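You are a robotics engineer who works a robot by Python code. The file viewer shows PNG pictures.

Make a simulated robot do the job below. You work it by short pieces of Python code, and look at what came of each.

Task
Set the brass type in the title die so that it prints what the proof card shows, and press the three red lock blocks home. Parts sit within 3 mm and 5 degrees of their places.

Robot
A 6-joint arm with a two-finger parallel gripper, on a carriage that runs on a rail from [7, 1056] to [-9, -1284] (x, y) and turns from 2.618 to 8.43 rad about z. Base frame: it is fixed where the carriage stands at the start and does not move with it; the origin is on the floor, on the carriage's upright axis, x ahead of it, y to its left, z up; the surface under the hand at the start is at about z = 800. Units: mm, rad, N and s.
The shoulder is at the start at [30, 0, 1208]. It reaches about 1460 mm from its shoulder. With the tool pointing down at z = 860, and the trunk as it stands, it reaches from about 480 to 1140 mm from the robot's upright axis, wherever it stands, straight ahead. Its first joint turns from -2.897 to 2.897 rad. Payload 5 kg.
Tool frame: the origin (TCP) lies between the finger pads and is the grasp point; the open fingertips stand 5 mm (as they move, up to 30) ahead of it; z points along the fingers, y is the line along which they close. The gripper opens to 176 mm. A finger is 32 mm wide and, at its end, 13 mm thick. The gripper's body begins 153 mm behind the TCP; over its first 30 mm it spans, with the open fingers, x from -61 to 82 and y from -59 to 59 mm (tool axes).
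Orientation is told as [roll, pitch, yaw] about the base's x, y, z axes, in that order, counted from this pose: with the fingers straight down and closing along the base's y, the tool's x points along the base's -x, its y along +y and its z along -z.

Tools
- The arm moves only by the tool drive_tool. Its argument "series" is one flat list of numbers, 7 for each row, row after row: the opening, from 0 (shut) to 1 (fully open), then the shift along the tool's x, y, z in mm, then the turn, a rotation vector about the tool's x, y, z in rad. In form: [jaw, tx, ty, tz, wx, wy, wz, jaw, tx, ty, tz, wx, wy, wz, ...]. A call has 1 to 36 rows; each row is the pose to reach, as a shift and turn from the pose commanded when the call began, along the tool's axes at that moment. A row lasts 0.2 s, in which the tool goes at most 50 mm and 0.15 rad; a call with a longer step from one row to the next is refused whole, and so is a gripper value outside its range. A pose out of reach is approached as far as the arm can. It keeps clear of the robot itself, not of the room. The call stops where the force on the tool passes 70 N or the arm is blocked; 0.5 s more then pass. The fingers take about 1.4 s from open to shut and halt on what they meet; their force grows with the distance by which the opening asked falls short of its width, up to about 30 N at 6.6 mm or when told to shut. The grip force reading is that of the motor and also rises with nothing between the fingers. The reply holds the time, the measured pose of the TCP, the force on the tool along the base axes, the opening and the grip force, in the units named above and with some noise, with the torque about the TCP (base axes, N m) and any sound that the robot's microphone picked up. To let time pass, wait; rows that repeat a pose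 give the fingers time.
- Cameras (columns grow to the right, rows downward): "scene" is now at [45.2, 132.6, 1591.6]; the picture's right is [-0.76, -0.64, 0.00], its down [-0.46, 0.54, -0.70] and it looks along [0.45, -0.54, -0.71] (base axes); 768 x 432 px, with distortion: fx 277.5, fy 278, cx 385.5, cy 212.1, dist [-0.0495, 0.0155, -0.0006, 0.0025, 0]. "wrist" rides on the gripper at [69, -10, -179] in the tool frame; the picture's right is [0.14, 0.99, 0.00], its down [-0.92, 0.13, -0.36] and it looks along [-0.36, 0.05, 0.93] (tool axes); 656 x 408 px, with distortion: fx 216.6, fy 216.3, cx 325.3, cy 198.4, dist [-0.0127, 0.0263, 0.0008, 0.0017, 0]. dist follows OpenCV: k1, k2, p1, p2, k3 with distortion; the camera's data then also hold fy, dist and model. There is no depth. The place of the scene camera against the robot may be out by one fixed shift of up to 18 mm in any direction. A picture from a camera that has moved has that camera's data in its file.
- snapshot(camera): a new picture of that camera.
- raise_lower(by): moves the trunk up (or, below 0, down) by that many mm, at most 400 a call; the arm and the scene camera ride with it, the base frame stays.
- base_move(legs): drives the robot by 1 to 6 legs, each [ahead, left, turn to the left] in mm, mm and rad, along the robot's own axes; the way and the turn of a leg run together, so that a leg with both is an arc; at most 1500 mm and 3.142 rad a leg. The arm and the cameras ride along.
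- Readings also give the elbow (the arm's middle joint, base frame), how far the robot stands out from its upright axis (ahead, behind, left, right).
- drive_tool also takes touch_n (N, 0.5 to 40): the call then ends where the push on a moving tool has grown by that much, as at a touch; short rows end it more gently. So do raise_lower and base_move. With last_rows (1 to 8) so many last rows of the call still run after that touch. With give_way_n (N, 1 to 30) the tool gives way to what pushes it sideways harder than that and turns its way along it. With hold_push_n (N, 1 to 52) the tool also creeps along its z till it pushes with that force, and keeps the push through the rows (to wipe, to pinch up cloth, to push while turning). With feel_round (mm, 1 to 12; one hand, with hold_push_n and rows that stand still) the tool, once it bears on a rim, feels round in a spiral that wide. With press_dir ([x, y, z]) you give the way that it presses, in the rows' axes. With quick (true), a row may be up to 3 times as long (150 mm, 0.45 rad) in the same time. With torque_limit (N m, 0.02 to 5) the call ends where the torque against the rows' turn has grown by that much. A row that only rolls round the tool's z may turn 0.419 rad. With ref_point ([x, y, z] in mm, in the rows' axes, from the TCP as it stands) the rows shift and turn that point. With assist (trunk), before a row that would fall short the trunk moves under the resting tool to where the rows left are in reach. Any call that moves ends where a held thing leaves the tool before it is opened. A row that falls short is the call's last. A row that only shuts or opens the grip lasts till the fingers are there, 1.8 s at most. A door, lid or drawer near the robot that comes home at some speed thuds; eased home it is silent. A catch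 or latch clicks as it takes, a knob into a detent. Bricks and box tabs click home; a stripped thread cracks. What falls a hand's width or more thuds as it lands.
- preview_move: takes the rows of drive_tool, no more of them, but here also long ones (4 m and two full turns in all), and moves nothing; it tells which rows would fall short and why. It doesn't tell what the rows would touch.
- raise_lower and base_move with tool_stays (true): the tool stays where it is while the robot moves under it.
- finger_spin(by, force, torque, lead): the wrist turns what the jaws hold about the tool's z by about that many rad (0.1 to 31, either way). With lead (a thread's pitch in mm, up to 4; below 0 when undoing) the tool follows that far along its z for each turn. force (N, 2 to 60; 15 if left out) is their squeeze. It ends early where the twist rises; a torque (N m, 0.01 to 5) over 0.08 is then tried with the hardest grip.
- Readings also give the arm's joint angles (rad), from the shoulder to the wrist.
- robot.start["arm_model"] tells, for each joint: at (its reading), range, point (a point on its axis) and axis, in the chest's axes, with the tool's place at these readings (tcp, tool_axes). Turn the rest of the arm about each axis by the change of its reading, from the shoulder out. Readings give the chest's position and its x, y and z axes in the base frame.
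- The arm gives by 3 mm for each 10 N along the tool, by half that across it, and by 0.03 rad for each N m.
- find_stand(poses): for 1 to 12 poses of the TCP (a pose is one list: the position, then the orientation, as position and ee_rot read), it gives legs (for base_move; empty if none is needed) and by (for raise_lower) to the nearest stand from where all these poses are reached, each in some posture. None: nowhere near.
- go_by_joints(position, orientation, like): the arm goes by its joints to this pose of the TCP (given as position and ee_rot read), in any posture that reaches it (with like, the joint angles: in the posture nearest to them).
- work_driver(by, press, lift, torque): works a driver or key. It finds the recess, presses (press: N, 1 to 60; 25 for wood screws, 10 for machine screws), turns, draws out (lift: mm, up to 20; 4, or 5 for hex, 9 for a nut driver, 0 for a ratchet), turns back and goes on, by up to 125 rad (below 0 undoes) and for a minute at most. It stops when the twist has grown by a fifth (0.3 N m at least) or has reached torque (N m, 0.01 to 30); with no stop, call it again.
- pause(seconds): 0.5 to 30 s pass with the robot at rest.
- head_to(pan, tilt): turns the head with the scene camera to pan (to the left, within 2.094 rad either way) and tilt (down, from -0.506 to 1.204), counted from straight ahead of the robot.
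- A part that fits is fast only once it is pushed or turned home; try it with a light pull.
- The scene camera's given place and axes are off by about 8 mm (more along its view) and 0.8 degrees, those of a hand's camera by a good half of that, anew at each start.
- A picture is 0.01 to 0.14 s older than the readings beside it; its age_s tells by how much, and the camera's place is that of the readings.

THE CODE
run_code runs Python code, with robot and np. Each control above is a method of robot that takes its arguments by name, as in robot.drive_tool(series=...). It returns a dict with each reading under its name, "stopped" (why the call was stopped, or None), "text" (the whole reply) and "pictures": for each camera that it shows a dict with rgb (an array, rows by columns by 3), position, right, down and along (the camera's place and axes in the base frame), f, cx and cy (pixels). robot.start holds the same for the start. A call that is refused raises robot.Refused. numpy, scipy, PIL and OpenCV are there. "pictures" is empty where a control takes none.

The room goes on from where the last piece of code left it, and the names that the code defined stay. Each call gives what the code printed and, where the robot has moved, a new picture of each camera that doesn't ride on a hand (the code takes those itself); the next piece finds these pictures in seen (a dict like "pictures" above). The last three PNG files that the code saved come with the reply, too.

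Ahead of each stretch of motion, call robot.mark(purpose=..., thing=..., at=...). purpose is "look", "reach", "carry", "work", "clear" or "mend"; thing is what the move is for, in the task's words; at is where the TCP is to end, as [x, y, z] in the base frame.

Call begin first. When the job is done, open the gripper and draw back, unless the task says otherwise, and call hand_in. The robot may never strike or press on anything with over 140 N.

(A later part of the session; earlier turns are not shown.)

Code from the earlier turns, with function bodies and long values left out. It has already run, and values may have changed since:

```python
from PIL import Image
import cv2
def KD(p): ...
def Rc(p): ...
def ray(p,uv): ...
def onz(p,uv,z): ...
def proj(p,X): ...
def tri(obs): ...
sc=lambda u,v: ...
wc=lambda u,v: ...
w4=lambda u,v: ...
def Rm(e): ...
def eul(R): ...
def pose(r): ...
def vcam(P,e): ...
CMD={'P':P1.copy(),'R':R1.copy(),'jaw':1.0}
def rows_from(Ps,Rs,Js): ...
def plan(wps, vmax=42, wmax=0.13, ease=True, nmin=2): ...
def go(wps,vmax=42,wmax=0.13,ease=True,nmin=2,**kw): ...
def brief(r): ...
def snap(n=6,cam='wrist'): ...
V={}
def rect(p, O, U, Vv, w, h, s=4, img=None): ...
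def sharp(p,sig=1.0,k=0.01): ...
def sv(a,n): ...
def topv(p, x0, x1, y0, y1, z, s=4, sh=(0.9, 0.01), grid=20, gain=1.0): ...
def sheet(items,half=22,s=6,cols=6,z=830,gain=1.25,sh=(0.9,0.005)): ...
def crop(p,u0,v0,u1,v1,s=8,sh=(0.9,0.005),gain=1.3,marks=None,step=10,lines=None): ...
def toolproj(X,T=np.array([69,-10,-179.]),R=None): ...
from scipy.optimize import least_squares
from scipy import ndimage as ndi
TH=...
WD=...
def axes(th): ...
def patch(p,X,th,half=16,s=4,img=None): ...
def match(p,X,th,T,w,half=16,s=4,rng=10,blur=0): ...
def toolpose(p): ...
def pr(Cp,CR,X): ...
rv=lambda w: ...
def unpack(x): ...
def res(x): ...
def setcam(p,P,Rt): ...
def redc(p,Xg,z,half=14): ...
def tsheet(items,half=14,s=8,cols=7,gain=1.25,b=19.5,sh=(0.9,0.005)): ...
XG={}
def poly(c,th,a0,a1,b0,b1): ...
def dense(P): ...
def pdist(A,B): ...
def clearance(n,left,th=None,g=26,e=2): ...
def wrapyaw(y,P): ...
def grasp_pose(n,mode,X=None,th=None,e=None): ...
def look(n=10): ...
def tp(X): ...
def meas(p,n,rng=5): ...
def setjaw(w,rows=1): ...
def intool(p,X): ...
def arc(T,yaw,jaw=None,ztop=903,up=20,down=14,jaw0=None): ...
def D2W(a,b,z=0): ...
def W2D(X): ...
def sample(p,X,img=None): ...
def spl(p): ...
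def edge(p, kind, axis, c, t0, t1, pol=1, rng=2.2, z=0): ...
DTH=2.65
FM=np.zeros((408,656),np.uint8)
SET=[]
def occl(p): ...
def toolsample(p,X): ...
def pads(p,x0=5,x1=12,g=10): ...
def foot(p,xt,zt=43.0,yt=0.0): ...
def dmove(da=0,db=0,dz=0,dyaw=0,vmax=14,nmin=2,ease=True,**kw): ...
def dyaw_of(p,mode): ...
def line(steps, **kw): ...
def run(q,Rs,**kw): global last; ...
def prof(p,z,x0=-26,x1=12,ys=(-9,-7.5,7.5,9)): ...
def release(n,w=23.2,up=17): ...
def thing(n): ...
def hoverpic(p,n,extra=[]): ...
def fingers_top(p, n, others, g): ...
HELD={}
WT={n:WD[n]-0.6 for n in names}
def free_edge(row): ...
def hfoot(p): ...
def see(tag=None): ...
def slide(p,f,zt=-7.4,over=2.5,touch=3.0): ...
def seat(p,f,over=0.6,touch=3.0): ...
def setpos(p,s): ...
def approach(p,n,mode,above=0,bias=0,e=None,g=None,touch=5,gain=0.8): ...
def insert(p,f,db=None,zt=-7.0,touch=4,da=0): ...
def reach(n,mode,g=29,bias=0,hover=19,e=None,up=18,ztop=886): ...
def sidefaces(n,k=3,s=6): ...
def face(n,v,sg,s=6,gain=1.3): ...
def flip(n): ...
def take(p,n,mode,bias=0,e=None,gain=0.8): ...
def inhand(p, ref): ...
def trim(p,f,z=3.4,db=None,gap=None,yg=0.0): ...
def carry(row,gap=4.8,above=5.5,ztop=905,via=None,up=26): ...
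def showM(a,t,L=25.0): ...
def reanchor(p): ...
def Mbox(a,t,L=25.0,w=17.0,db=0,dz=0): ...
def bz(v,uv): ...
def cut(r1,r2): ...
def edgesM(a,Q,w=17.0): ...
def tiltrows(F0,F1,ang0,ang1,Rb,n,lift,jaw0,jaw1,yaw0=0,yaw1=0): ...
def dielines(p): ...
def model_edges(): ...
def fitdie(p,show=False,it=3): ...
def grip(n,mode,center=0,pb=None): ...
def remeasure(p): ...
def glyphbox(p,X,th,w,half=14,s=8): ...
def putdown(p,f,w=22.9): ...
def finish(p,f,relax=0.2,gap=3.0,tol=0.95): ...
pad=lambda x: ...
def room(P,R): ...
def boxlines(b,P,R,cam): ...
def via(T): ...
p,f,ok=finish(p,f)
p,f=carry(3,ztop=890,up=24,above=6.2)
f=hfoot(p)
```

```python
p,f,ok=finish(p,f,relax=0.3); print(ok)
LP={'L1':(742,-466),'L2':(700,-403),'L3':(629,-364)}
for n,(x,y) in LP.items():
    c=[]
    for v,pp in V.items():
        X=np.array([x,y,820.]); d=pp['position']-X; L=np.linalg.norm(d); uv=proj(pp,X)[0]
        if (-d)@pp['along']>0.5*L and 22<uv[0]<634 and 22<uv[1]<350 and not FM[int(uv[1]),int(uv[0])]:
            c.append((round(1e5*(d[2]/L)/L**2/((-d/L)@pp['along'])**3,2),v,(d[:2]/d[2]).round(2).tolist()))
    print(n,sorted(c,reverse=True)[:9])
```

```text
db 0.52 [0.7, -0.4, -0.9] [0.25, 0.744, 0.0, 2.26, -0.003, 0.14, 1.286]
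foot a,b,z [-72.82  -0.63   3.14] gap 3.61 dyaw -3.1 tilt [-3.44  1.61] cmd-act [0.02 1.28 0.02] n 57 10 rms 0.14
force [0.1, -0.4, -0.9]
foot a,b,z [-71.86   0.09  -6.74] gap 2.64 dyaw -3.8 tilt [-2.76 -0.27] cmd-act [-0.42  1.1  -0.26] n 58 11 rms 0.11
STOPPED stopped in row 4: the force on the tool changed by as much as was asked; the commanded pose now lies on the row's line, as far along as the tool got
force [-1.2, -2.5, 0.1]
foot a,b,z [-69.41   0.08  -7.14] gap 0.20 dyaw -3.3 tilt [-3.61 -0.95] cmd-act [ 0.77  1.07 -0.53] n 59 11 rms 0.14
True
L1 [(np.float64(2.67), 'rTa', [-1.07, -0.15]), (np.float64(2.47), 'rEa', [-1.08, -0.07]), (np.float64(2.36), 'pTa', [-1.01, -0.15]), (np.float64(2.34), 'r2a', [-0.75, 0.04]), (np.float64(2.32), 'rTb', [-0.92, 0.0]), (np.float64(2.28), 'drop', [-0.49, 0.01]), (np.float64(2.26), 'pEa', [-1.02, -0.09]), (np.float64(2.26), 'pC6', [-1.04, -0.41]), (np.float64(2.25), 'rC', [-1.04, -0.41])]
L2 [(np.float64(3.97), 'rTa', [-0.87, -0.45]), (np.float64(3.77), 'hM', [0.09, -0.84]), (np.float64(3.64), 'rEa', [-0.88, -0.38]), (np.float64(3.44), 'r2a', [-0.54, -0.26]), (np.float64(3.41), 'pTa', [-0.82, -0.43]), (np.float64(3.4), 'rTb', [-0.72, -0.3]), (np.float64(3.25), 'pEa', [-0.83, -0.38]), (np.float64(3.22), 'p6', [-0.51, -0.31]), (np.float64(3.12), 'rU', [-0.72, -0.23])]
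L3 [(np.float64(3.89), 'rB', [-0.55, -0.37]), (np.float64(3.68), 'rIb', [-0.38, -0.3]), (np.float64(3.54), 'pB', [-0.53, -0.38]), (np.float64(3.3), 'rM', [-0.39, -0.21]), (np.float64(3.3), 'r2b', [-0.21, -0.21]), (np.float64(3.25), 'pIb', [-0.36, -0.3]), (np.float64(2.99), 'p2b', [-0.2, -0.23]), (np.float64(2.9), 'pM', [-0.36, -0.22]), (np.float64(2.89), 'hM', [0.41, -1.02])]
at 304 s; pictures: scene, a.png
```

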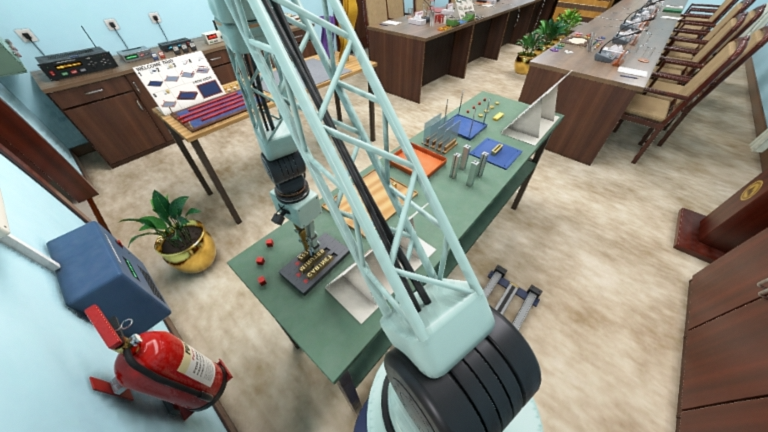

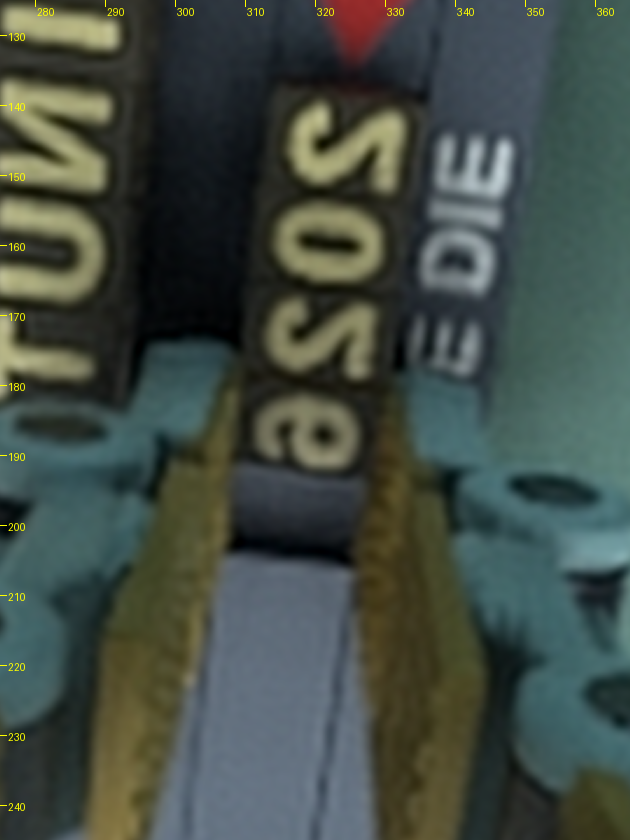

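```python
p=putdown(p,f); print([ (s['n'],np.round(setpos(p,s),2)) for s in SET if s['row']==3])
def redcontour(pp,X,h=34):
    uv=proj(pp,X)[0]; u0,v0=int(max(0,uv[0]-h)),int(max(0,uv[1]-h)); a=pp['rgbf'][v0:int(uv[1]+h),u0:int(uv[0]+h)]
    s=6; a=cv2.resize(a,None,fx=s,fy=s,interpolation=cv2.INTER_CUBIC)
    g=(a[...,1]+a[...,2])/2; f=(a[...,0]-g)
    m=f>0; L,k=ndi.label(m); i=L[int((uv[1]-v0)*s),int((uv[0]-u0)*s)]
    if i==0: return None
    core=ndi.binary_erosion(L==i,iterations=2*s); out=~ndi.binary_dilation(L==i,iterations=3*s)
    # half level between the nearest inside and outside values of G+B
    gi=g[tuple(ndi.distance_transform_edt(~core,return_indices=True)[1])]; go=g[tuple(ndi.distance_transform_edt(~out,return_indices=True)[1])]
    fi=f[tuple(ndi.distance_transform_edt(~core,return_indices=True)[1])]; fo=f[tuple(ndi.distance_transform_edt(~out,return_indices=True)[1])]
    m=core|(~out&(f>(fi+fo)/2))
    c=max(cv2.findContours(m.astype(np.uint8),cv2.RETR_EXTERNAL,cv2.CHAIN_APPROX_NONE)[0],key=len)[::6,0].astype(float)
    c=(c+.5)/s-.5+[u0,v0]; ok=(c[:,0]>1.5)&(c[:,1]>1.5)&(c[:,0]<654)
    return c[ok]
def boxpts(x,y,th,w,b,z0,z1):
    rt,dn=axes(th); return np.array([np.array([x,y,z])+rt*i*w/2+dn*j*b/2 for z in(z0,z1) for i,j in((-1,-1),(1,-1),(1,1),(-1,1))])
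def hulld(uv,c):
    H=cv2.convexHull(uv.astype(np.float32),returnPoints=False).ravel(); H=uv[H]; e=np.roll(H,-1,0)-H; n=np.c_[e[:,1],-e[:,0]]; n/=np.linalg.norm(n,axis=1)[:,None]
    if ((H.mean(0)-H)*n).sum(1).mean()>0: n=-n
    return (c@n.T-(H*n).sum(1)).max(1)
LV={'L1':['rTa','r2a','drop','pC','hM','pM','card','r6'],'L2':['rTa','hM','r2a','drop','pC','r2b','hM2','r6'],'L3':['rB','rIb','r2b','hM','rM','hM2','hM4','card']}
LB={}
for n,th0 in(('L1',50),('L2',35),('L3',-12)):
    X=np.array([*LP[n],812.]); cs=[(V[v],redcontour(V[v],X)) for v in LV[n] if proj(V[v],X)[0][1]>3]; cs=[c for c in cs if c[1] is not None]
    def rs(x): return np.concatenate([hulld(proj(pp,boxpts(*x[:7]))+x[8+2*i:10+2*i],c)-x[7] for i,(pp,c) in enumerate(cs)]+[x[8:]*6,[x[7]*20]])
    so=least_squares(rs,np.r_[LP[n],th0,17,20,800,822,0,np.zeros(2*len(cs))],loss='soft_l1',f_scale=0.3); LB[n]=so.x[:7]; print(n,len(cs),so.x[:8],np.sqrt(np.mean(so.fun**2)))
def bl(pp,B):
    uv=proj(pp,boxpts(*B)); return [[uv[i],uv[j]] for i,j in((0,1),(1,2),(2,3),(3,0),(4,5),(5,6),(6,7),(7,4),(0,4),(1,5),(2,6),(3,7))]
rows=[]
for n in LB:
    r_=[]
    for v in LV[n][:4]:
        uv=proj(V[v],[*LP[n],812])[0].astype(int); r_.append(np.array(crop(V[v],uv[0]-30,uv[1]-25,uv[0]+30,uv[1]+25,6,gain=1.5,lines=bl(V[v],LB[n]))))
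    rows.append(np.hstack(r_))
sv(np.vstack(rows),'a.png')
```

```text
force [-1.7, -3.5, 0.7]
open 22.8 [0.4, -0.4, 0.1]
set 6 a -69.58 b 0.23 c 0.97 tips [-79.22  72.1    2.04]
[('2b', array([-32.11,   0.2 ,   0.96])), ('0', array([-44.48,  -0.06,   0.97])), ('2a', array([-56.73,   0.19,   0.96])), ('6', array([-69.58,   0.23,   0.97]))]
L1 8 [ 742.84 -464.15   51.92   17.06   19.01  799.19  821.24    0.27] 0.458256805036639
L2 8 [ 701.75 -399.07   36.15    9.93   12.86  798.86  817.53    5.68] 6.3142296000755165
L3 8 [ 630.17 -361.09  -13.7    17.44   19.19  798.8   820.6     0.41] 0.4922564074853287
at 306 s; pictures: scene, b.png, a.png
```

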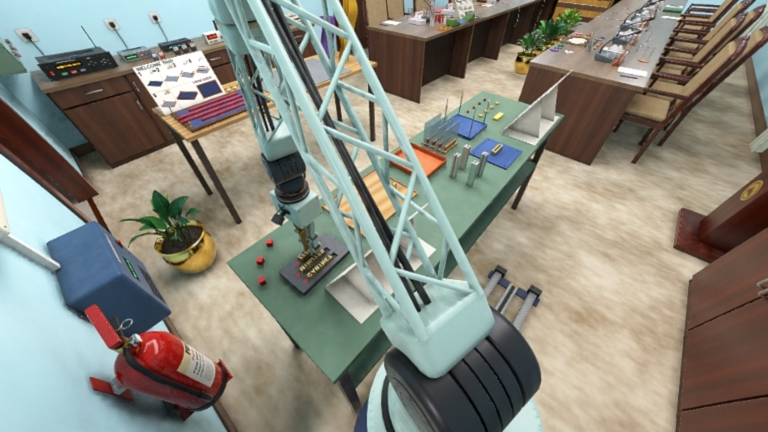

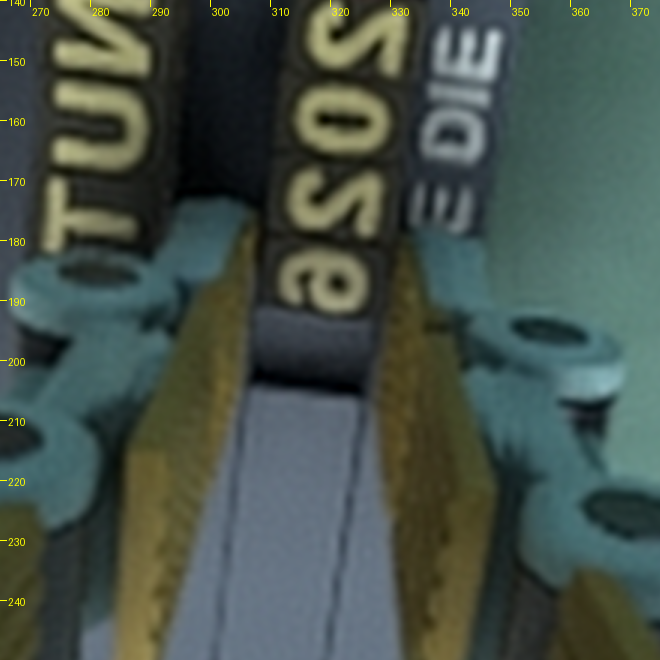

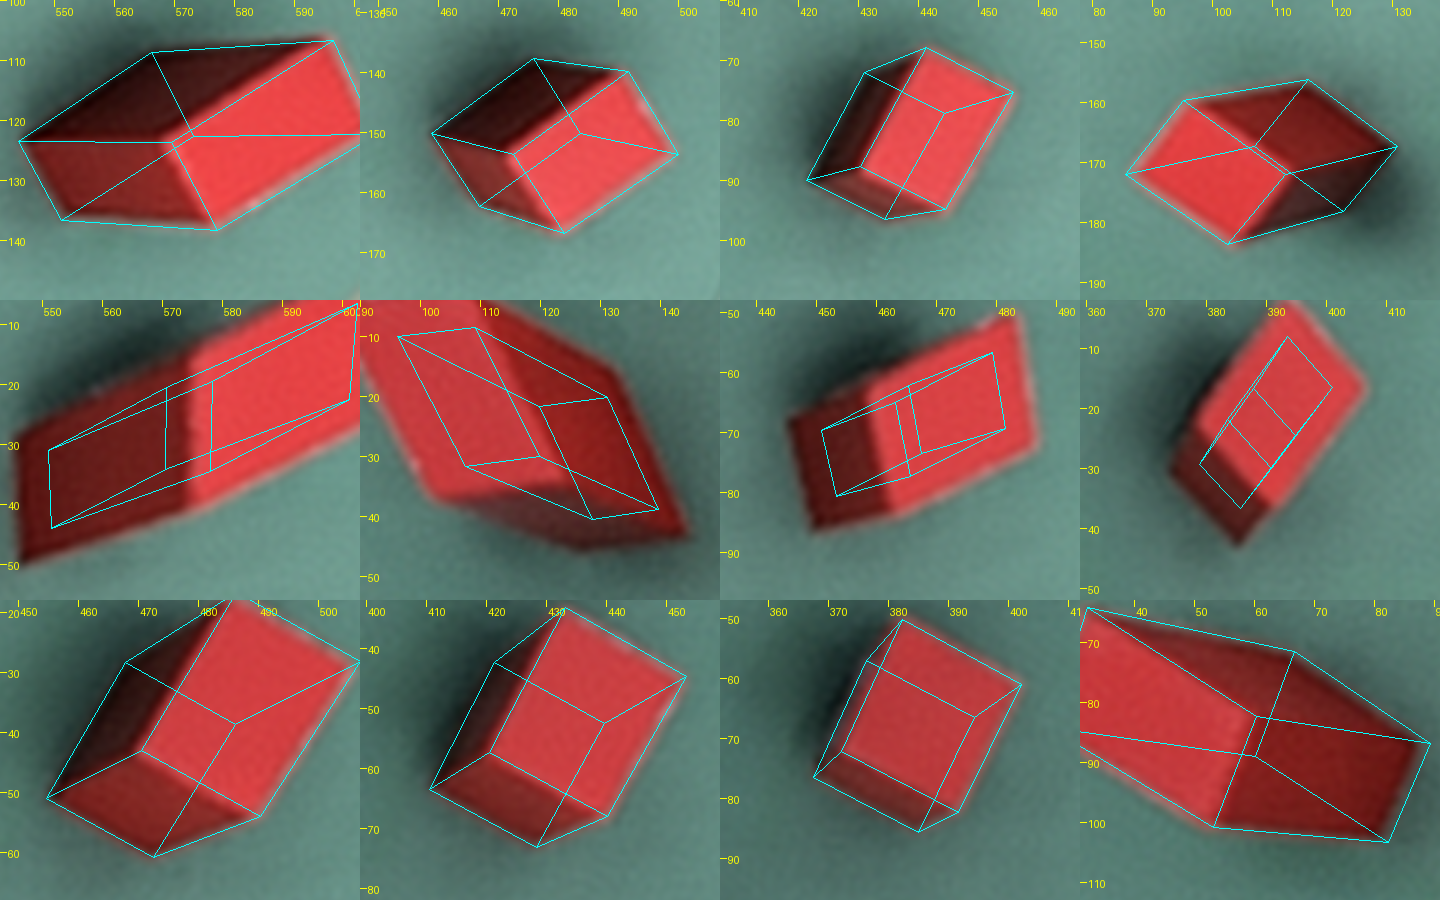

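```python
n='L2'; X=np.array([*LP[n],812.]); cs=[(V[v],redcontour(V[v],X)) for v in['r2a','pC','r2b','r6','card','rU','rTb']]
so=least_squares(lambda x:np.concatenate([hulld(proj(pp,boxpts(*x[:7]))+x[7+2*i:9+2*i],c)-0.1 for i,(pp,c) in enumerate(cs)]+[x[7:]*6]),np.r_[701.7,-399,36,17.5,19.5,799,821,np.zeros(2*len(cs))],loss='soft_l1',f_scale=0.3); LB[n]=so.x[:7]; print(so.x[:7],np.sqrt(np.mean(so.fun**2)))
LTOP=821.3
for n in LB: XG[n]=np.r_[LB[n][:2],LTOP]; TH[n]=LB[n][2]; WD[n]=17.8; WT[n]=17.8
_meas=meas
def fitlock(p,n,free=False):
    X=XG[n]-[0,0,5]; c=redcontour(p,X,h=26)
    if not free:
        so=least_squares(lambda x:hulld(proj(p,boxpts(x[0],x[1],x[2],17.7,19.7,799,LTOP)),c)-x[3],[XG[n][0],XG[n][1],TH[n],0],loss='soft_l1',f_scale=0.3)
    else:
        so=least_squares(lambda x:hulld(proj(p,boxpts(x[0],x[1],x[2],x[3],x[4],799,LTOP)),c),[XG[n][0],XG[n][1],TH[n],17.7,19.7],loss='soft_l1',f_scale=0.3)
    return so.x,float(np.sqrt(np.mean(so.fun**2)))
def meas(p,n,rng=5):
    if not n.startswith('L'): return _meas(p,n,rng)
    x,e=fitlock(p,n); return np.r_[x[:2],LTOP],1-e
DEPTH=8.6; HLEN=21.0
ROFF=np.array([1.0,1.0,0.0])
p=reach('L1',-1,e=2.0,g=30,hover=18,up=20,ztop=880)
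print(fitlock(p,'L1'),fitlock(p,'L1',True)); x=fitlock(p,'L1')[0]
sv(crop(p,285,150,355,215,12,lines=bl(p,[*x[:3],17.7,19.7,799,LTOP])),'a.png')
Image.fromarray(p['rgb']).resize((1312,816),Image.LANCZOS).save('w.png')
```

```text
[ 700.95 -399.73   35.45   18.1    18.62  798.25  821.1 ] 0.3909055354129603
{'t': 308.8, 'position': [749.0, -467.8, 859.5], 'ee_rot': [-0.004, -0.001, -0.667], 'contact_force': [0.6, -0.3, 0.1], 'grip_width': 30.1, 'grip_force': 0.0, 'stopped': None} [0.099, 0.829, 0.0, 1.934, -0.007, 0.379, 0.583]
seen L1 [0.48 0.73] 0.62 in tool [ 8.52  0.64 37.68] yaw err 0.07 cmd-act [1.68 1.13 1.7 ]
(array([ 743.32, -463.41,   52.72,    0.03]), 0.379794993771385) (array([ 743.37, -463.44,   52.28,   17.24,   20.37]), 0.2932601546496685)
at 309 s; pictures: scene, a.png, w.png
```

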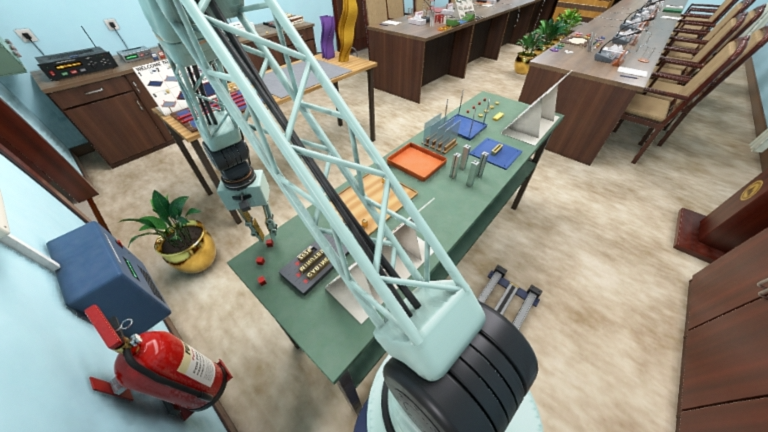

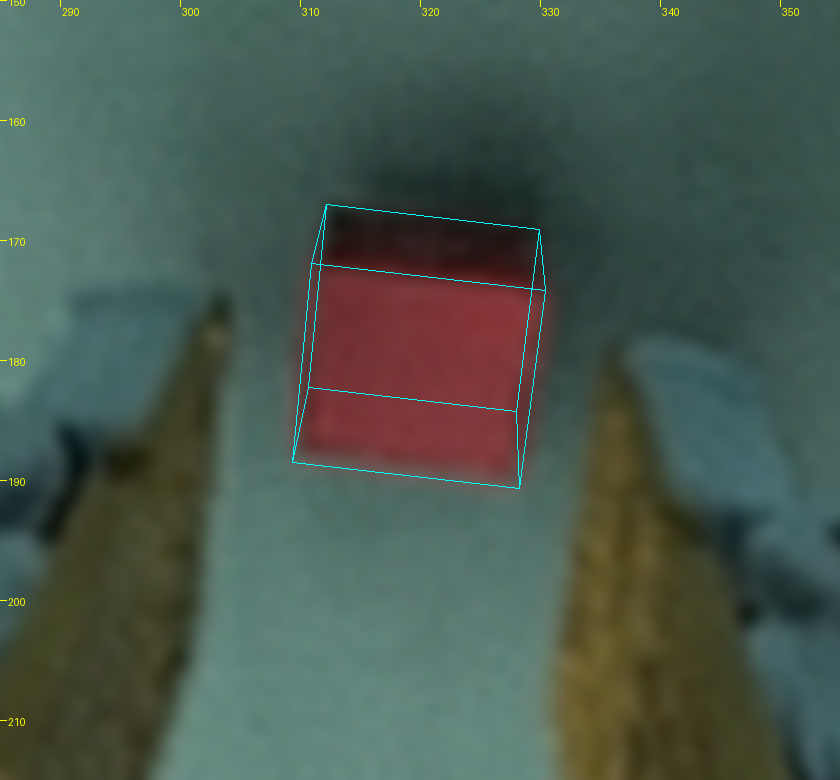

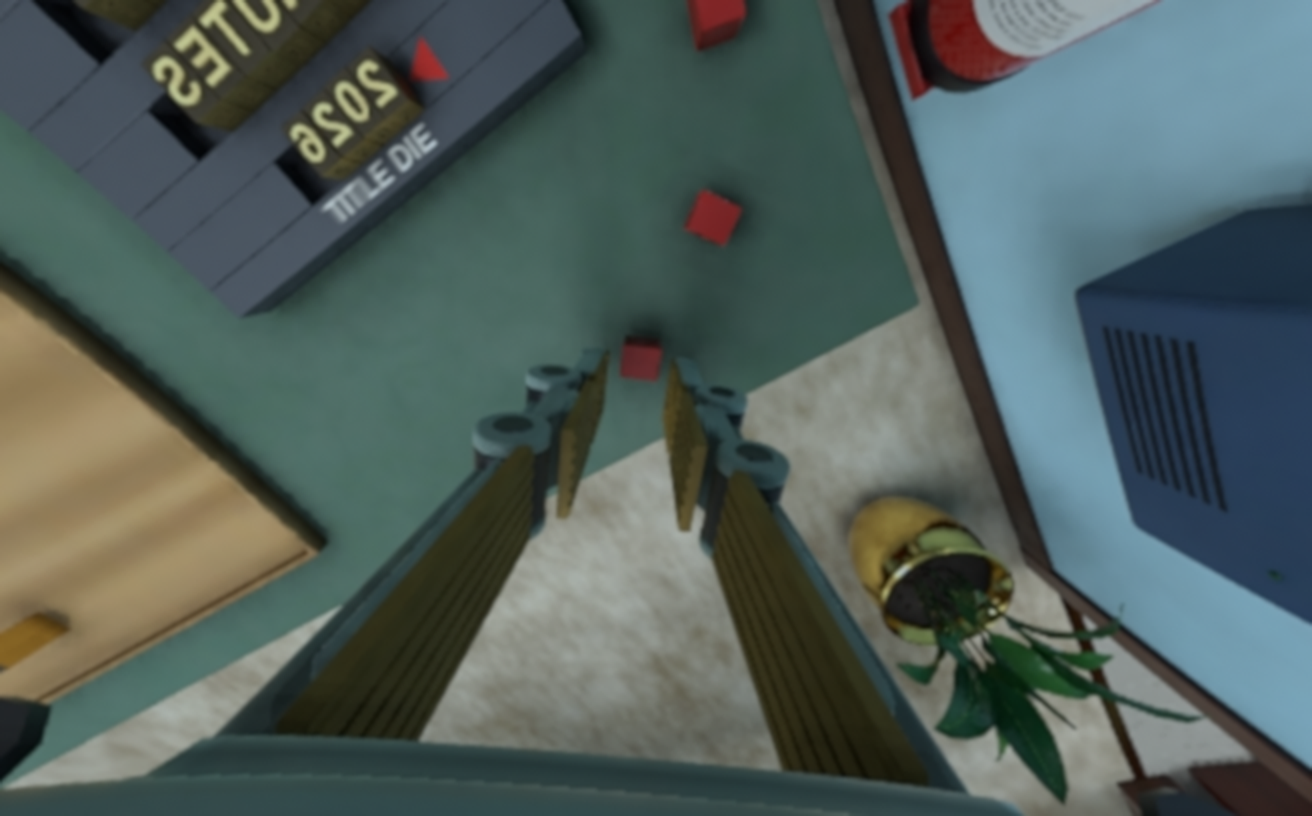

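```python
pL=p; print('L2',fitlock(p,'L2',True))
def lockedges(p,z,x0):
    o=np.arange(x0-16,x0+22,.1); yy,oo=np.meshgrid(np.linspace(-6,6,9),o,indexing='ij'); I=toolsample(p,np.stack([oo,yy,oo*0+z],-1)).mean(0)
    Rr=I[:,0]; g=ndi.gaussian_filter1d(Rr,4,order=1); gg=ndi.gaussian_filter1d((I[:,1]+I[:,2])/2-Rr,4,order=1)
    near=o[np.argmin(np.where(abs(o-x0-9)<3,g,1e9))]; far=o[np.argmin(np.where(abs(o-x0+9)<3,gg,1e9))]
    return far,near,o,I
def griplock(p,n,mode,e=2.0):
    Y,c=meas(p,n); Pt,yw=grasp_pose(n,mode,X=Y,e=e)
    T=CMD['P'].copy(); T[:2]+=0.8*(Pt-p['P'])[:2]; T[2]=Pt[2]+0.3*(CMD['P'][2]-p['P'][2])-0.3
    r=go([(T[0],T[1],CMD['P'][2]-7,yw),(*T,yw)],vmax=7,touch_n=5); brief(r); assert not r['stopped']
    pb=look(); print('in tool',intool(pb,meas(pb,n)[0]),meas(pb,n)[1])
    r=setjaw(0,2); brief(r); p=look(14); V['g'+n]=p
    zs=np.array([pb['P'][2],p['P'][2],r['position'][2],CMD['P'][2]])-LTOP; z=zs.mean()
    far,near,o,I=lockedges(p,z,-mode*(15.8+e-8.9)); print('z',zs,'edges',far,near)
    HELD.update(n=n,mode=mode,x=(far+near)/2,z=z,w=WD[n]); sv(crop(p,285,150,355,215,10,gain=1.6),'b.png'); return p,r
p,r=griplock(p,'L1',-1)
far,near,o,I=lockedges(p,HELD['z'],HELD['x']); print(' '.join('%.1f:%d,%d,%d'%(o[i],*I[i]) for i in range(40,len(o)-30,6)))
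```

```text
L2 (array([ 701.28, -398.95,   36.67,   18.59,   20.62]), 0.24085998251503962)
{'t': 310.1, 'position': [751.7, -469.0, 842.6], 'ee_rot': [-0.004, -0.001, -0.667], 'contact_force': [-0.6, 0.5, 0.2], 'grip_width': 30.1, 'grip_force': 0.1, 'stopped': None} [0.098, 0.855, 0.0, 1.927, -0.009, 0.361, 0.585]
in tool [ 5.94 -4.2  20.54] -4.5017087723788265
{'t': 310.8, 'position': [751.7, -469.0, 842.7], 'ee_rot': [-0.004, -0.001, -0.667], 'contact_force': [0.2, 0.4, 0.3], 'grip_width': 20.0, 'grip_force': 29.6, 'stopped': None} [0.098, 0.855, 0.0, 1.925, -0.009, 0.363, 0.585]
z [20.52 20.63 21.4  21.61] edges 1.5999999999999694 18.899999999999906
-1.8:49,67,63 -1.2:49,66,62 -0.6:50,65,61 0.0:51,63,60 0.6:53,60,57 1.2:55,55,53 1.8:57,49,48 2.4:59,43,43 3.0:61,39,41 3.6:63,38,40 4.2:65,37,39 4.8:66,36,39 5.4:66,36,39 6.0:67,36,38 6.6:67,35,38 7.2:67,35,37 7.8:67,34,37 8.4:68,34,37 9.0:69,34,37 9.6:69,34,36 10.2:70,34,36 10.8:70,33,36 11.4:71,34,36 12.0:72,34,36 12.6:73,34,36 13.2:74,34,36 13.8:74,33,36 14.4:75,33,35 15.0:76,33,35 15.6:77,34,36 16.2:77,34,36 16.8:77,33,35 17.4:75,32,34 18.0:70,29,30 18.6:62,25,25 19.2:53,20,20 19.8:46,17,16 20.4:40,16,15 21.0:37,16,15 21.6:34,16,15 22.2:31,16,15 22.8:29,17,15 23.4:27,19,18 24.0:26,23,21 24.6:25,26,24 25.2:24,29,27 25.8:23,32,30 26.4:23,34,31 27.0:24,35,33 27.6:25,37,35 28.2:27,40,37 28.8:29,42,39
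at 311 s; pictures: scene, b.png
```

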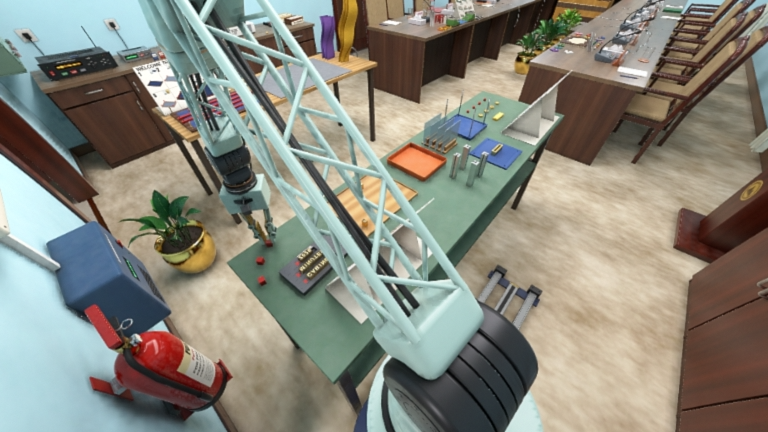

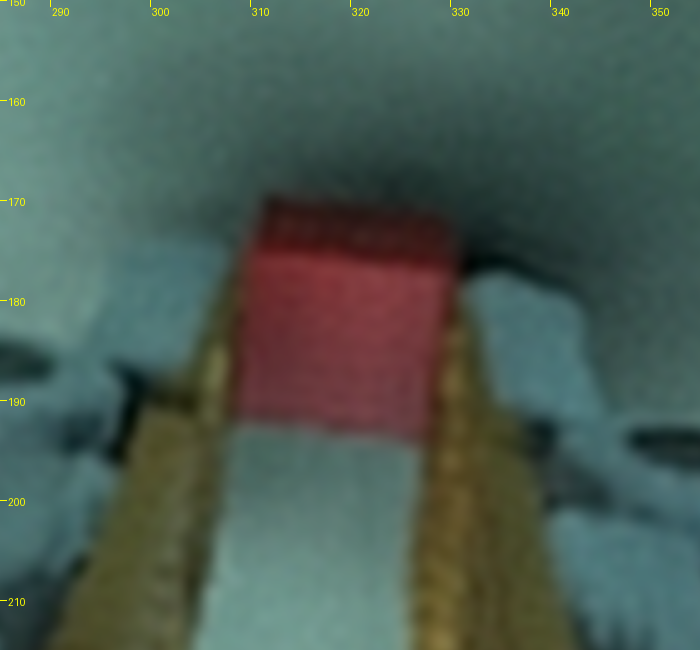

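```python
p=look(14); sv(cv2.resize(p['rgb'],None,fx=2,fy=2,interpolation=cv2.INTER_CUBIC),'a.png')
print(WT['L1'],WD['L1'],LTOP, inhand(p,V['gL1']))
```

```text
17.8 17.8 821.3 (np.float64(0.0), np.float64(0.0), 1.0)
at 311 s; pictures: a.png
```

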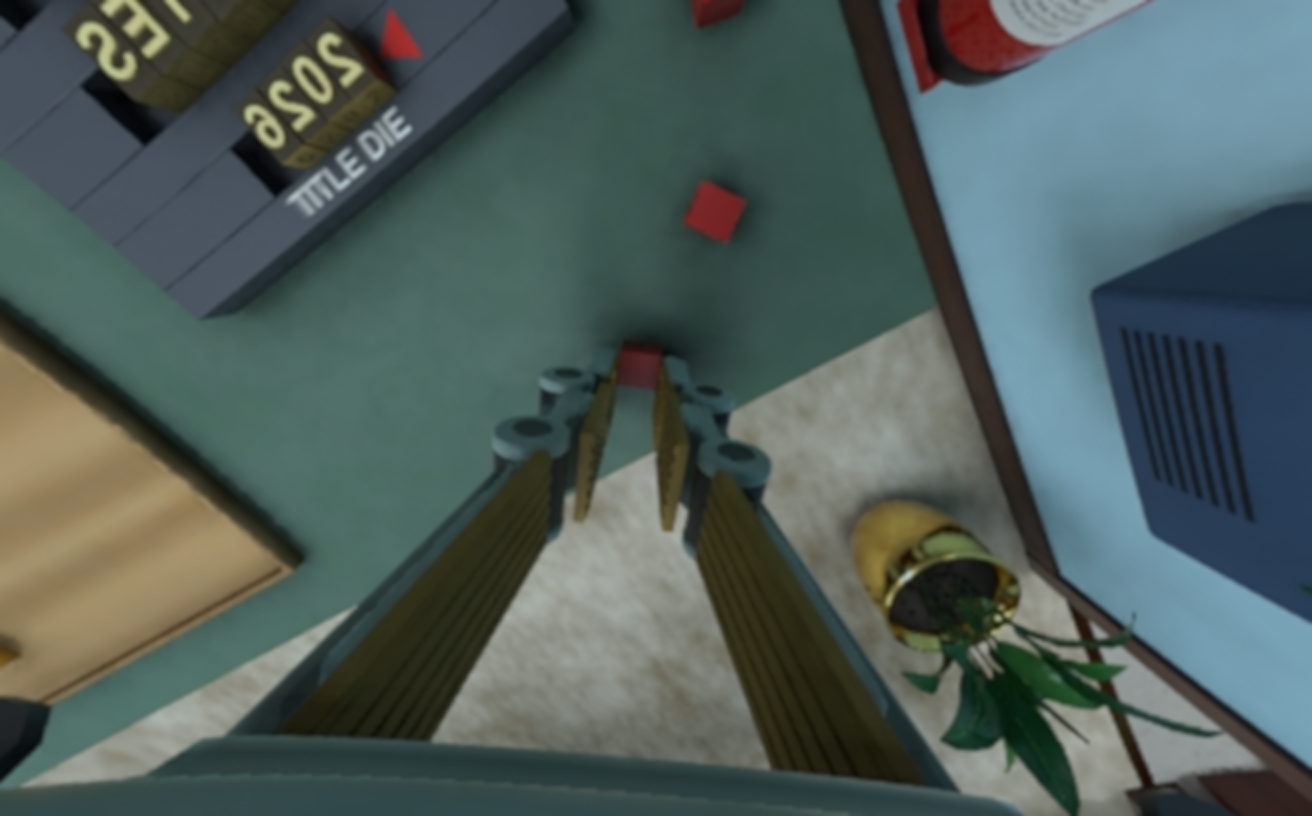

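```python
T=D2W(free_edge(1)-WT['L1']/2-3-HELD['x'],0,-8.6+42); print(T, room(T,Rm([0,0,np.radians(-90+DTH)])), free_edge(1))
p,f=carry(1,gap=2.8,above=6,ztop=893,up=26)
print(inhand(p,V['gL1']))
sv(crop(p,250,90,390,230,7,gain=1.5),'a.png')
```

```text
[ 523.26 -585.71  852.7 ] [ 32.65  39.11  51.16 100.71 105.16] -100.71104536207807
{'t': 313.3, 'position': [524.5, -584.4, 866.9], 'ee_rot': [-0.003, -0.002, -1.527], 'contact_force': [-0.5, 0.1, -0.4], 'grip_width': 20.0, 'grip_force': 29.3, 'stopped': None} [0.356, 0.721, 0.0, 2.374, -0.068, 0.051, 1.248]
foot a,b,z [-111.41    1.03    4.44] gap 1.80 dyaw 0.7 tilt [-2.88 -1.88] cmd-act [-0.28 -0.84  1.55] n 46 2 rms 0.07
(np.float64(-0.25), np.float64(0.0), 0.93)
at 313 s; pictures: scene, a.png
```

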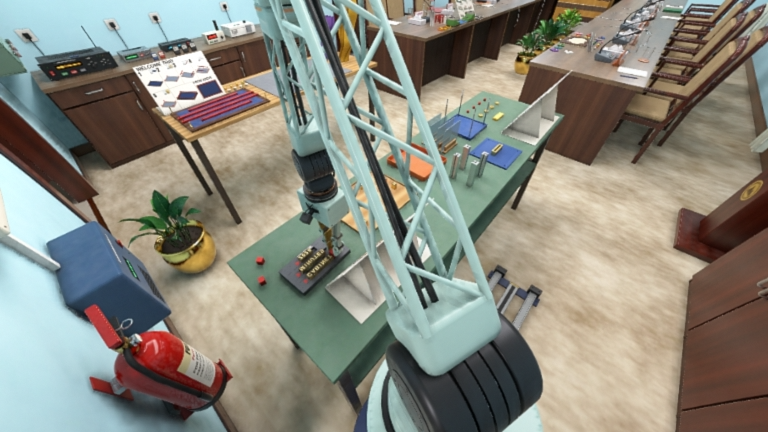

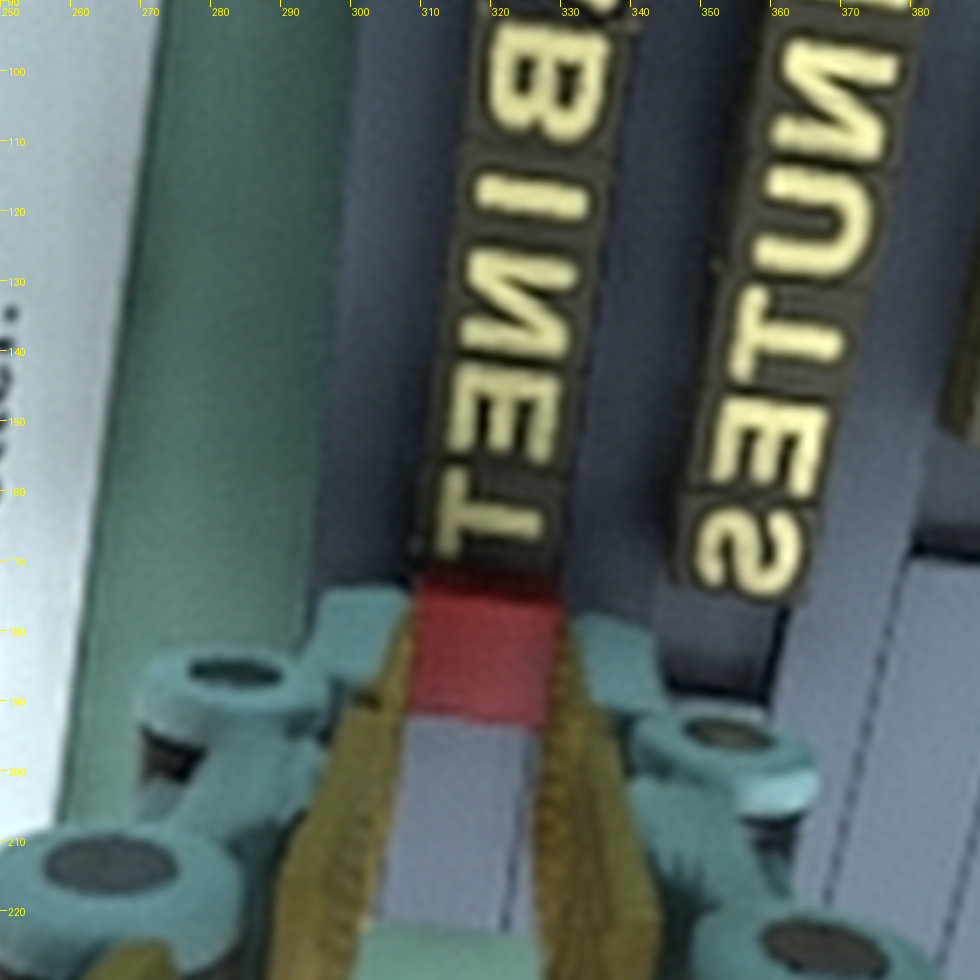

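```python
for s in SET:
    try:
        print(s['n'],round(s['a'],2),np.round(setpos(p,s),2))
    except Exception as e: print(s['n'],'x')
fitdie(p,show=True)
far,near,o,I=lockedges(p,HELD['z'],HELD['x']); print(far,near)
```

```text
C -7.96 [-7.36 -0.23  0.98]
A -24.26 [-23.21  -0.37   0.95]
B -38.61 [-38.54  -0.3    0.97]
Ia -52.01 [-51.92  -0.23   0.99]
Nb -65.76 [-65.09  -0.41   0.97]
Ea -79.55 [-79.44  -0.36   0.97]
Ta -93.81 [-93.75  -0.25   0.91]
M -8.13 [-8.34 -0.17  0.87]
Ib -22.18 [-22.54  -0.35   0.98]
Na -36.17 [-35.74  -0.53   0.97]
U -50.41 [-50.36  -0.09   0.95]
Tb -65.04 [-65.08  -0.59   0.96]
Eb -79.3 [-78.92  -0.53   0.94]
S -93.8 [-93.46  -0.41   0.94]
2b -32.35 [-32.1   -0.39   0.93]
0 -45.1 [-44.44  -0.9    0.87]
2a -56.82 [-56.62  -0.35   0.92]
6 -69.5 [-69.37  -0.45   0.93]
('a', -94.7, 'lum') [-0.03  0.01]
('b', -26.0, 'chroma') [ 0.21 -0.08 -0.12 -0.01  0.07  0.1  -0.08 -0.13 -0.14]
('b', -10.35, 'seam') [0.01]
('b', 10.35, 'seam') [-0.06]
('b', 25.65, 'seam') [0.05 0.01]
('b', 46.35, 'seam') [-0.03 -0.  ]
('b', 61.6, 'lum') [-0.09]
('b', 61.65, 'seam') [-0.03  0.08  0.03  0.02  0.    0.01]
('b', 82.35, 'seam') [ 0.12  0.02  0.03 -0.04 -0.06  0.04  0.02  0.05]
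('b', 97.8, 'chroma') [-0.06 -0.12 -0.06 -0.08 -0.13  0.09  0.    0.07  0.06 -0.01 -0.06  0.   -0.04 -0.06]
1.6499999999999115 19.24999999999985
at 313 s; pictures: none, as the robot has not moved
```

```python
da,db=0.35,-0.95
r=line([(da,db,-1.0),(da,db,-2.6),(da,db,-4.6),(da,db,-7.6),(da,db,-11.2)],touch_n=4)
print(r['text']); p,f=see(); print(inhand(p,V['gL1']))
sv(crop(p,270,130,370,220,10,gain=1.5),'a.png')
```

```text
t: 314.8
position: [522.8, -584.3, 856.3]
ee_rot: [-0.001, -0.002, -1.527]
contact_force: [0.1, -0.2, 0.4]
moment: [-0.02, -0.02, 0.0]
grip_width: 20.0
grip_force: 29.5
joint angles: [0.358, 0.738, 0.0, 2.377, -0.096, 0.028, 1.276]
elbow: [471.3, -563.5, 1659.1]
joints allow a turn about the tool's z of: [2.618, -5.061]
trunk travel left (down, up): [-175.0, 175.0]
robot x, y, heading: [-2.9, -403.8, 0.011]
stands out: [593.0, 247.0, 1691.0, 1113.0]
chest position: [-3.4, -402.9, 1206.7]
chest axes: [[1.0, 0.0088, 0.0002], [-0.0088, 1.0, -0.0001], [-0.0002, 0.0001, 1.0]]
head pan, tilt: [-0.871, 0.789]
foot a,b,z [-111.35   -0.01   -5.24] gap 1.74 dyaw 0.6 tilt [-1.65 -1.4 ] cmd-act [ 0.03 -0.7   0.02] n 46 3 rms 0.08
(np.float64(-0.5), np.float64(0.625), 0.93)
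at 315 s; pictures: scene, a.png
```

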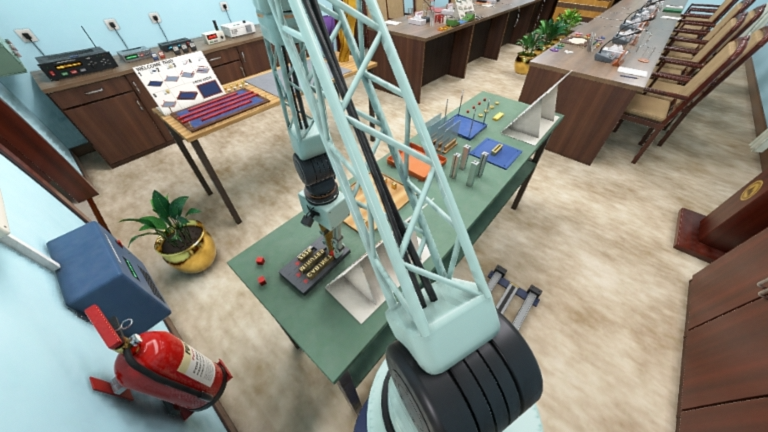

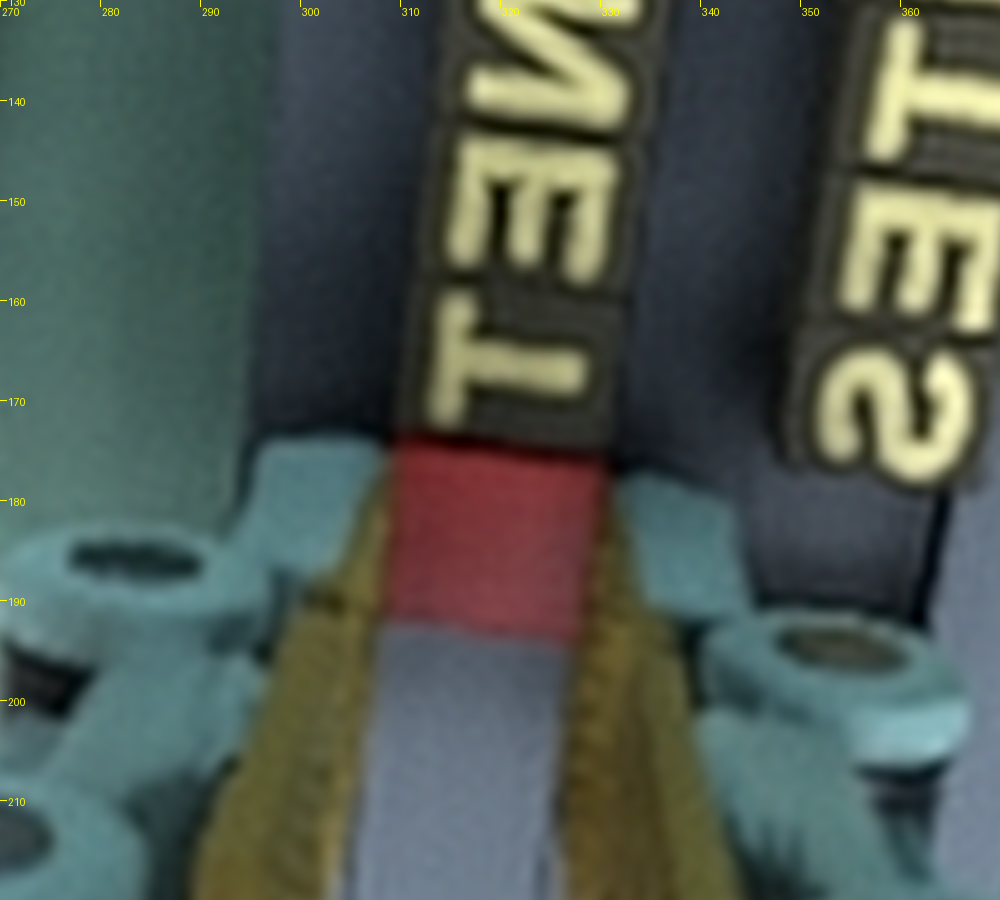

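```python
robot.mark(purpose="work",thing="red lock block",at=list(map(float,CMD['P']+[0,0,-3.5])))
r=line([(0,0,-k) for k in (2,3.5,5,6.5,8,9.5,11)],touch_n=16)
print(r['text']); p,f=see(); print(inhand(p,V['gL1'])); print(lockedges(p,HELD['z'],HELD['x'])[:2])
sv(crop(p,270,130,370,220,10,gain=1.5),'a.png')
```

```text
STOPPED stopped in row 4: the force on the tool changed by as much as was asked; the commanded pose now lies on the row's line, as far along as the tool got
t: 316.1
position: [522.7, -583.7, 853.1]
ee_rot: [-0.001, -0.002, -1.528]
contact_force: [0.7, -2.2, -0.1]
moment: [-0.02, 0.08, -0.03]
grip_width: 20.0
grip_force: 30.2
joint angles: [0.358, 0.744, 0.0, 2.377, -0.122, 0.023, 1.302]
elbow: [472.7, -564.7, 1656.5]
joints allow a turn about the tool's z of: [3.142, -5.934]
trunk travel left (down, up): [-175.0, 175.0]
robot x, y, heading: [-2.9, -403.8, 0.011]
stands out: [595.0, 247.0, 1691.0, 1113.0]
chest position: [-3.1, -403.0, 1206.7]
chest axes: [[1.0, 0.0088, -0.0001], [-0.0088, 1.0, 0.0], [0.0001, 0.0, 1.0]]
head pan, tilt: [-0.871, 0.789]
heard: snap
stopped in row 4: the force on the tool changed by as much as was asked; the commanded pose now lies on the row's line, as far along as the tool got
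foot a,b,z [-111.58   -0.06   -8.34] gap 1.97 dyaw 2.0 tilt [-2.62 -1.77] cmd-act [ 0.24 -0.68 -0.38] n 45 3 rms 0.09
(np.float64(-0.875), np.float64(1.0), 0.89)
(np.float64(1.4499999999999122), np.float64(18.74999999999985))
at 316 s; pictures: scene, a.png
```

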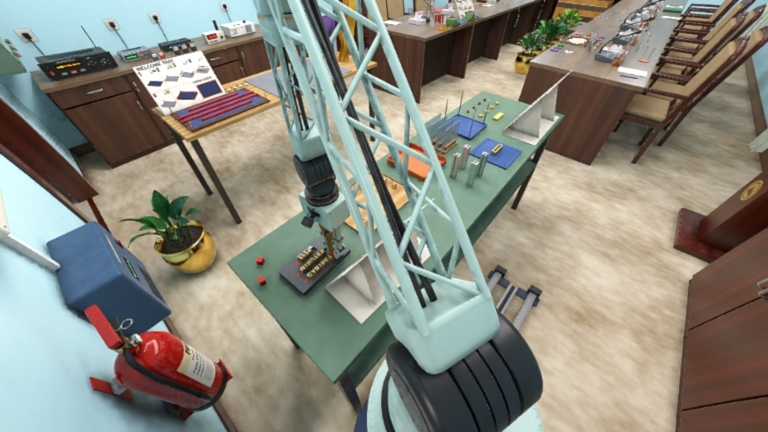

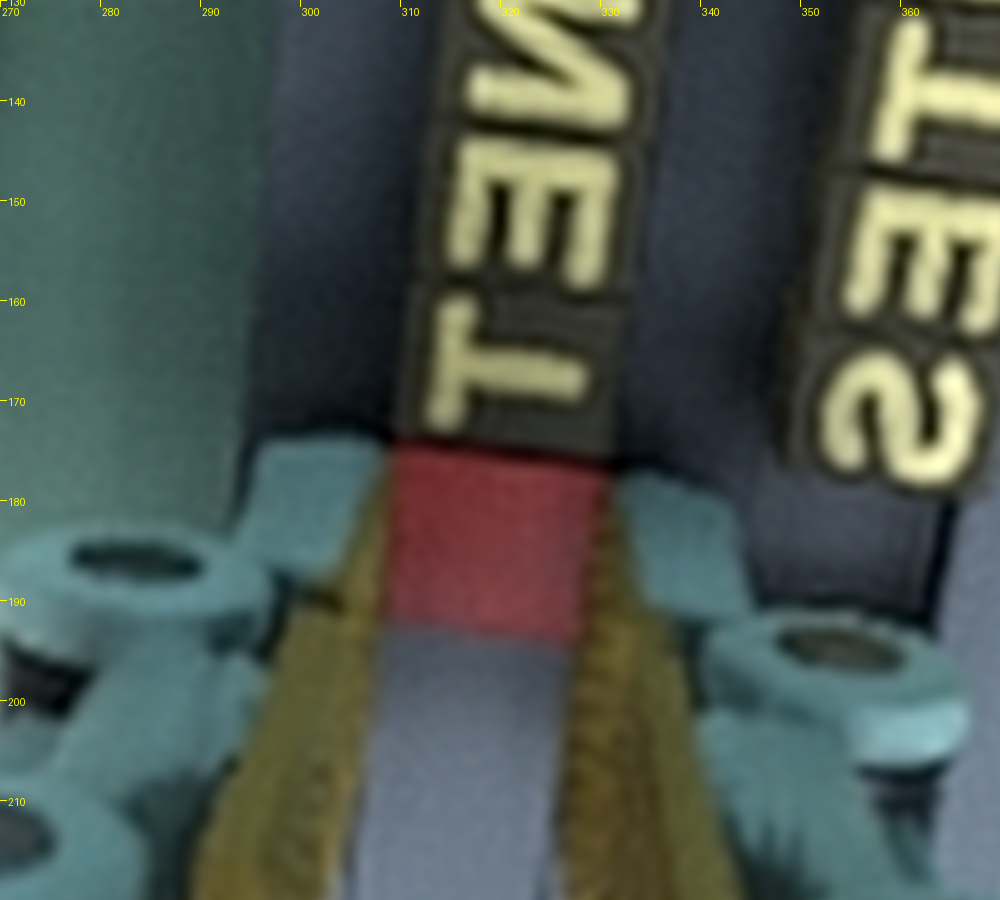

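```python
robot.mark(purpose="work",thing="red lock block",at=list(map(float,CMD['P']+[0,0,1])))
r=line([(0,0,k) for k in (1.2,2.4,2.4)],touch_n=5)
print(r['text']); p,f=see(); print(inhand(p,V['gL1']))
```

```text
t: 316.9
position: [522.5, -583.9, 855.2]
ee_rot: [-0.002, -0.003, -1.529]
contact_force: [0.6, -0.7, 0.1]
moment: [-0.08, -0.04, -0.02]
grip_width: 20.0
grip_force: 30.0
joint angles: [0.356, 0.738, 0.0, 2.381, -0.136, 0.023, 1.318]
elbow: [471.3, -566.2, 1658.1]
joints allow a turn about the tool's z of: [2.793, -5.236]
trunk travel left (down, up): [-175.0, 175.0]
robot x, y, heading: [-2.9, -403.8, 0.011]
stands out: [593.0, 247.0, 1691.0, 1113.0]
chest position: [-3.3, -403.0, 1206.7]
chest axes: [[1.0, 0.0088, 0.0001], [-0.0088, 1.0, 0.0], [-0.0001, 0.0, 1.0]]
head pan, tilt: [-0.871, 0.789]
heard: pop
foot a,b,z [-110.65   -0.37   -5.38] gap 1.04 dyaw 1.0 tilt [-0.62 -3.32] cmd-act [-0.75 -0.29 -0.96] n 46 3 rms 0.08
(np.float64(-0.75), np.float64(0.375), 0.92)
at 317 s; pictures: scene
```

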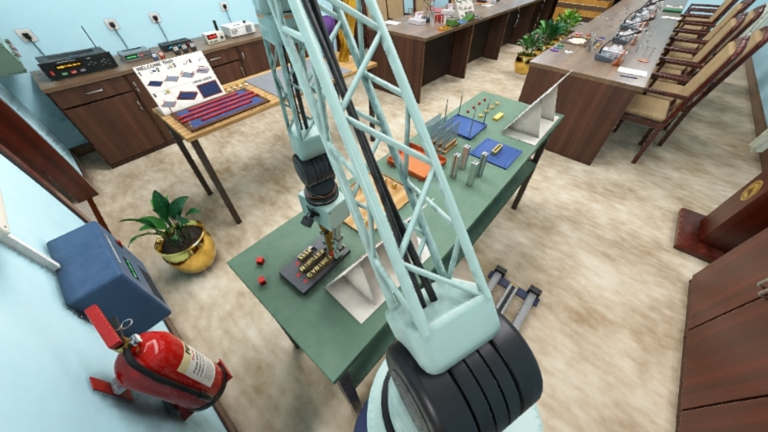

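```python
robot.mark(purpose="work",thing="red lock block",at=list(map(float,CMD['P']+[0,0,-3])))
r=line([(-0.2,0.1,3),(-0.4,0.2,5.5)]); print(r['contact_force'],r['position'],[l for l in r['text'].split('\n') if 'heard' in l])
r=line([(0,0,-k) for k in (3,6,8,9.2,10.4,11.6,12.8,14,15.2,16.4,17.6)],touch_n=26)
print(r['text']); p,f=see(); print(inhand(p,V['gL1'])); print(lockedges(p,HELD['z'],HELD['x'])[:2])
sv(crop(p,270,130,370,220,10,gain=1.5),'a.png')
```

```text
[0.9, -1.0, 0.1] [523.7, -584.1, 860.4] []
STOPPED stopped in row 10: the force on the tool changed by as much as was asked; the commanded pose now lies on the row's line, as far along as the tool got
t: 320.2
position: [522.9, -584.7, 852.4]
ee_rot: [0.003, -0.003, -1.528]
contact_force: [0.2, -0.2, 1.0]
moment: [-0.01, 0.01, 0.0]
grip_width: 20.0
grip_force: 29.8
joint angles: [0.36, 0.744, 0.0, 2.382, -0.15, 0.01, 1.33]
elbow: [472.1, -564.4, 1657.3]
joints allow a turn about the tool's z of: [3.142, -5.934]
trunk travel left (down, up): [-175.0, 175.0]
robot x, y, heading: [-2.9, -403.8, 0.011]
stands out: [593.0, 247.0, 1691.0, 1113.0]
chest position: [-3.3, -403.0, 1206.6]
chest axes: [[1.0, 0.0088, 0.0001], [-0.0088, 1.0, 0.0], [-0.0001, 0.0, 1.0]]
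head pan, tilt: [-0.871, 0.789]
stopped in row 10: the force on the tool changed by as much as was asked; the commanded pose now lies on the row's line, as far along as the tool got
foot a,b,z [-111.44   -0.18   -8.64] gap 1.83 dyaw 0.9 tilt [ 5.93 -3.98] cmd-act [-0.39 -0.01 -6.2 ] n 45 3 rms 0.08
(np.float64(-1.0), np.float64(0.625), 0.88)
(np.float64(1.4499999999999122), np.float64(18.549999999999848))
at 320 s; pictures: scene, a.png
```

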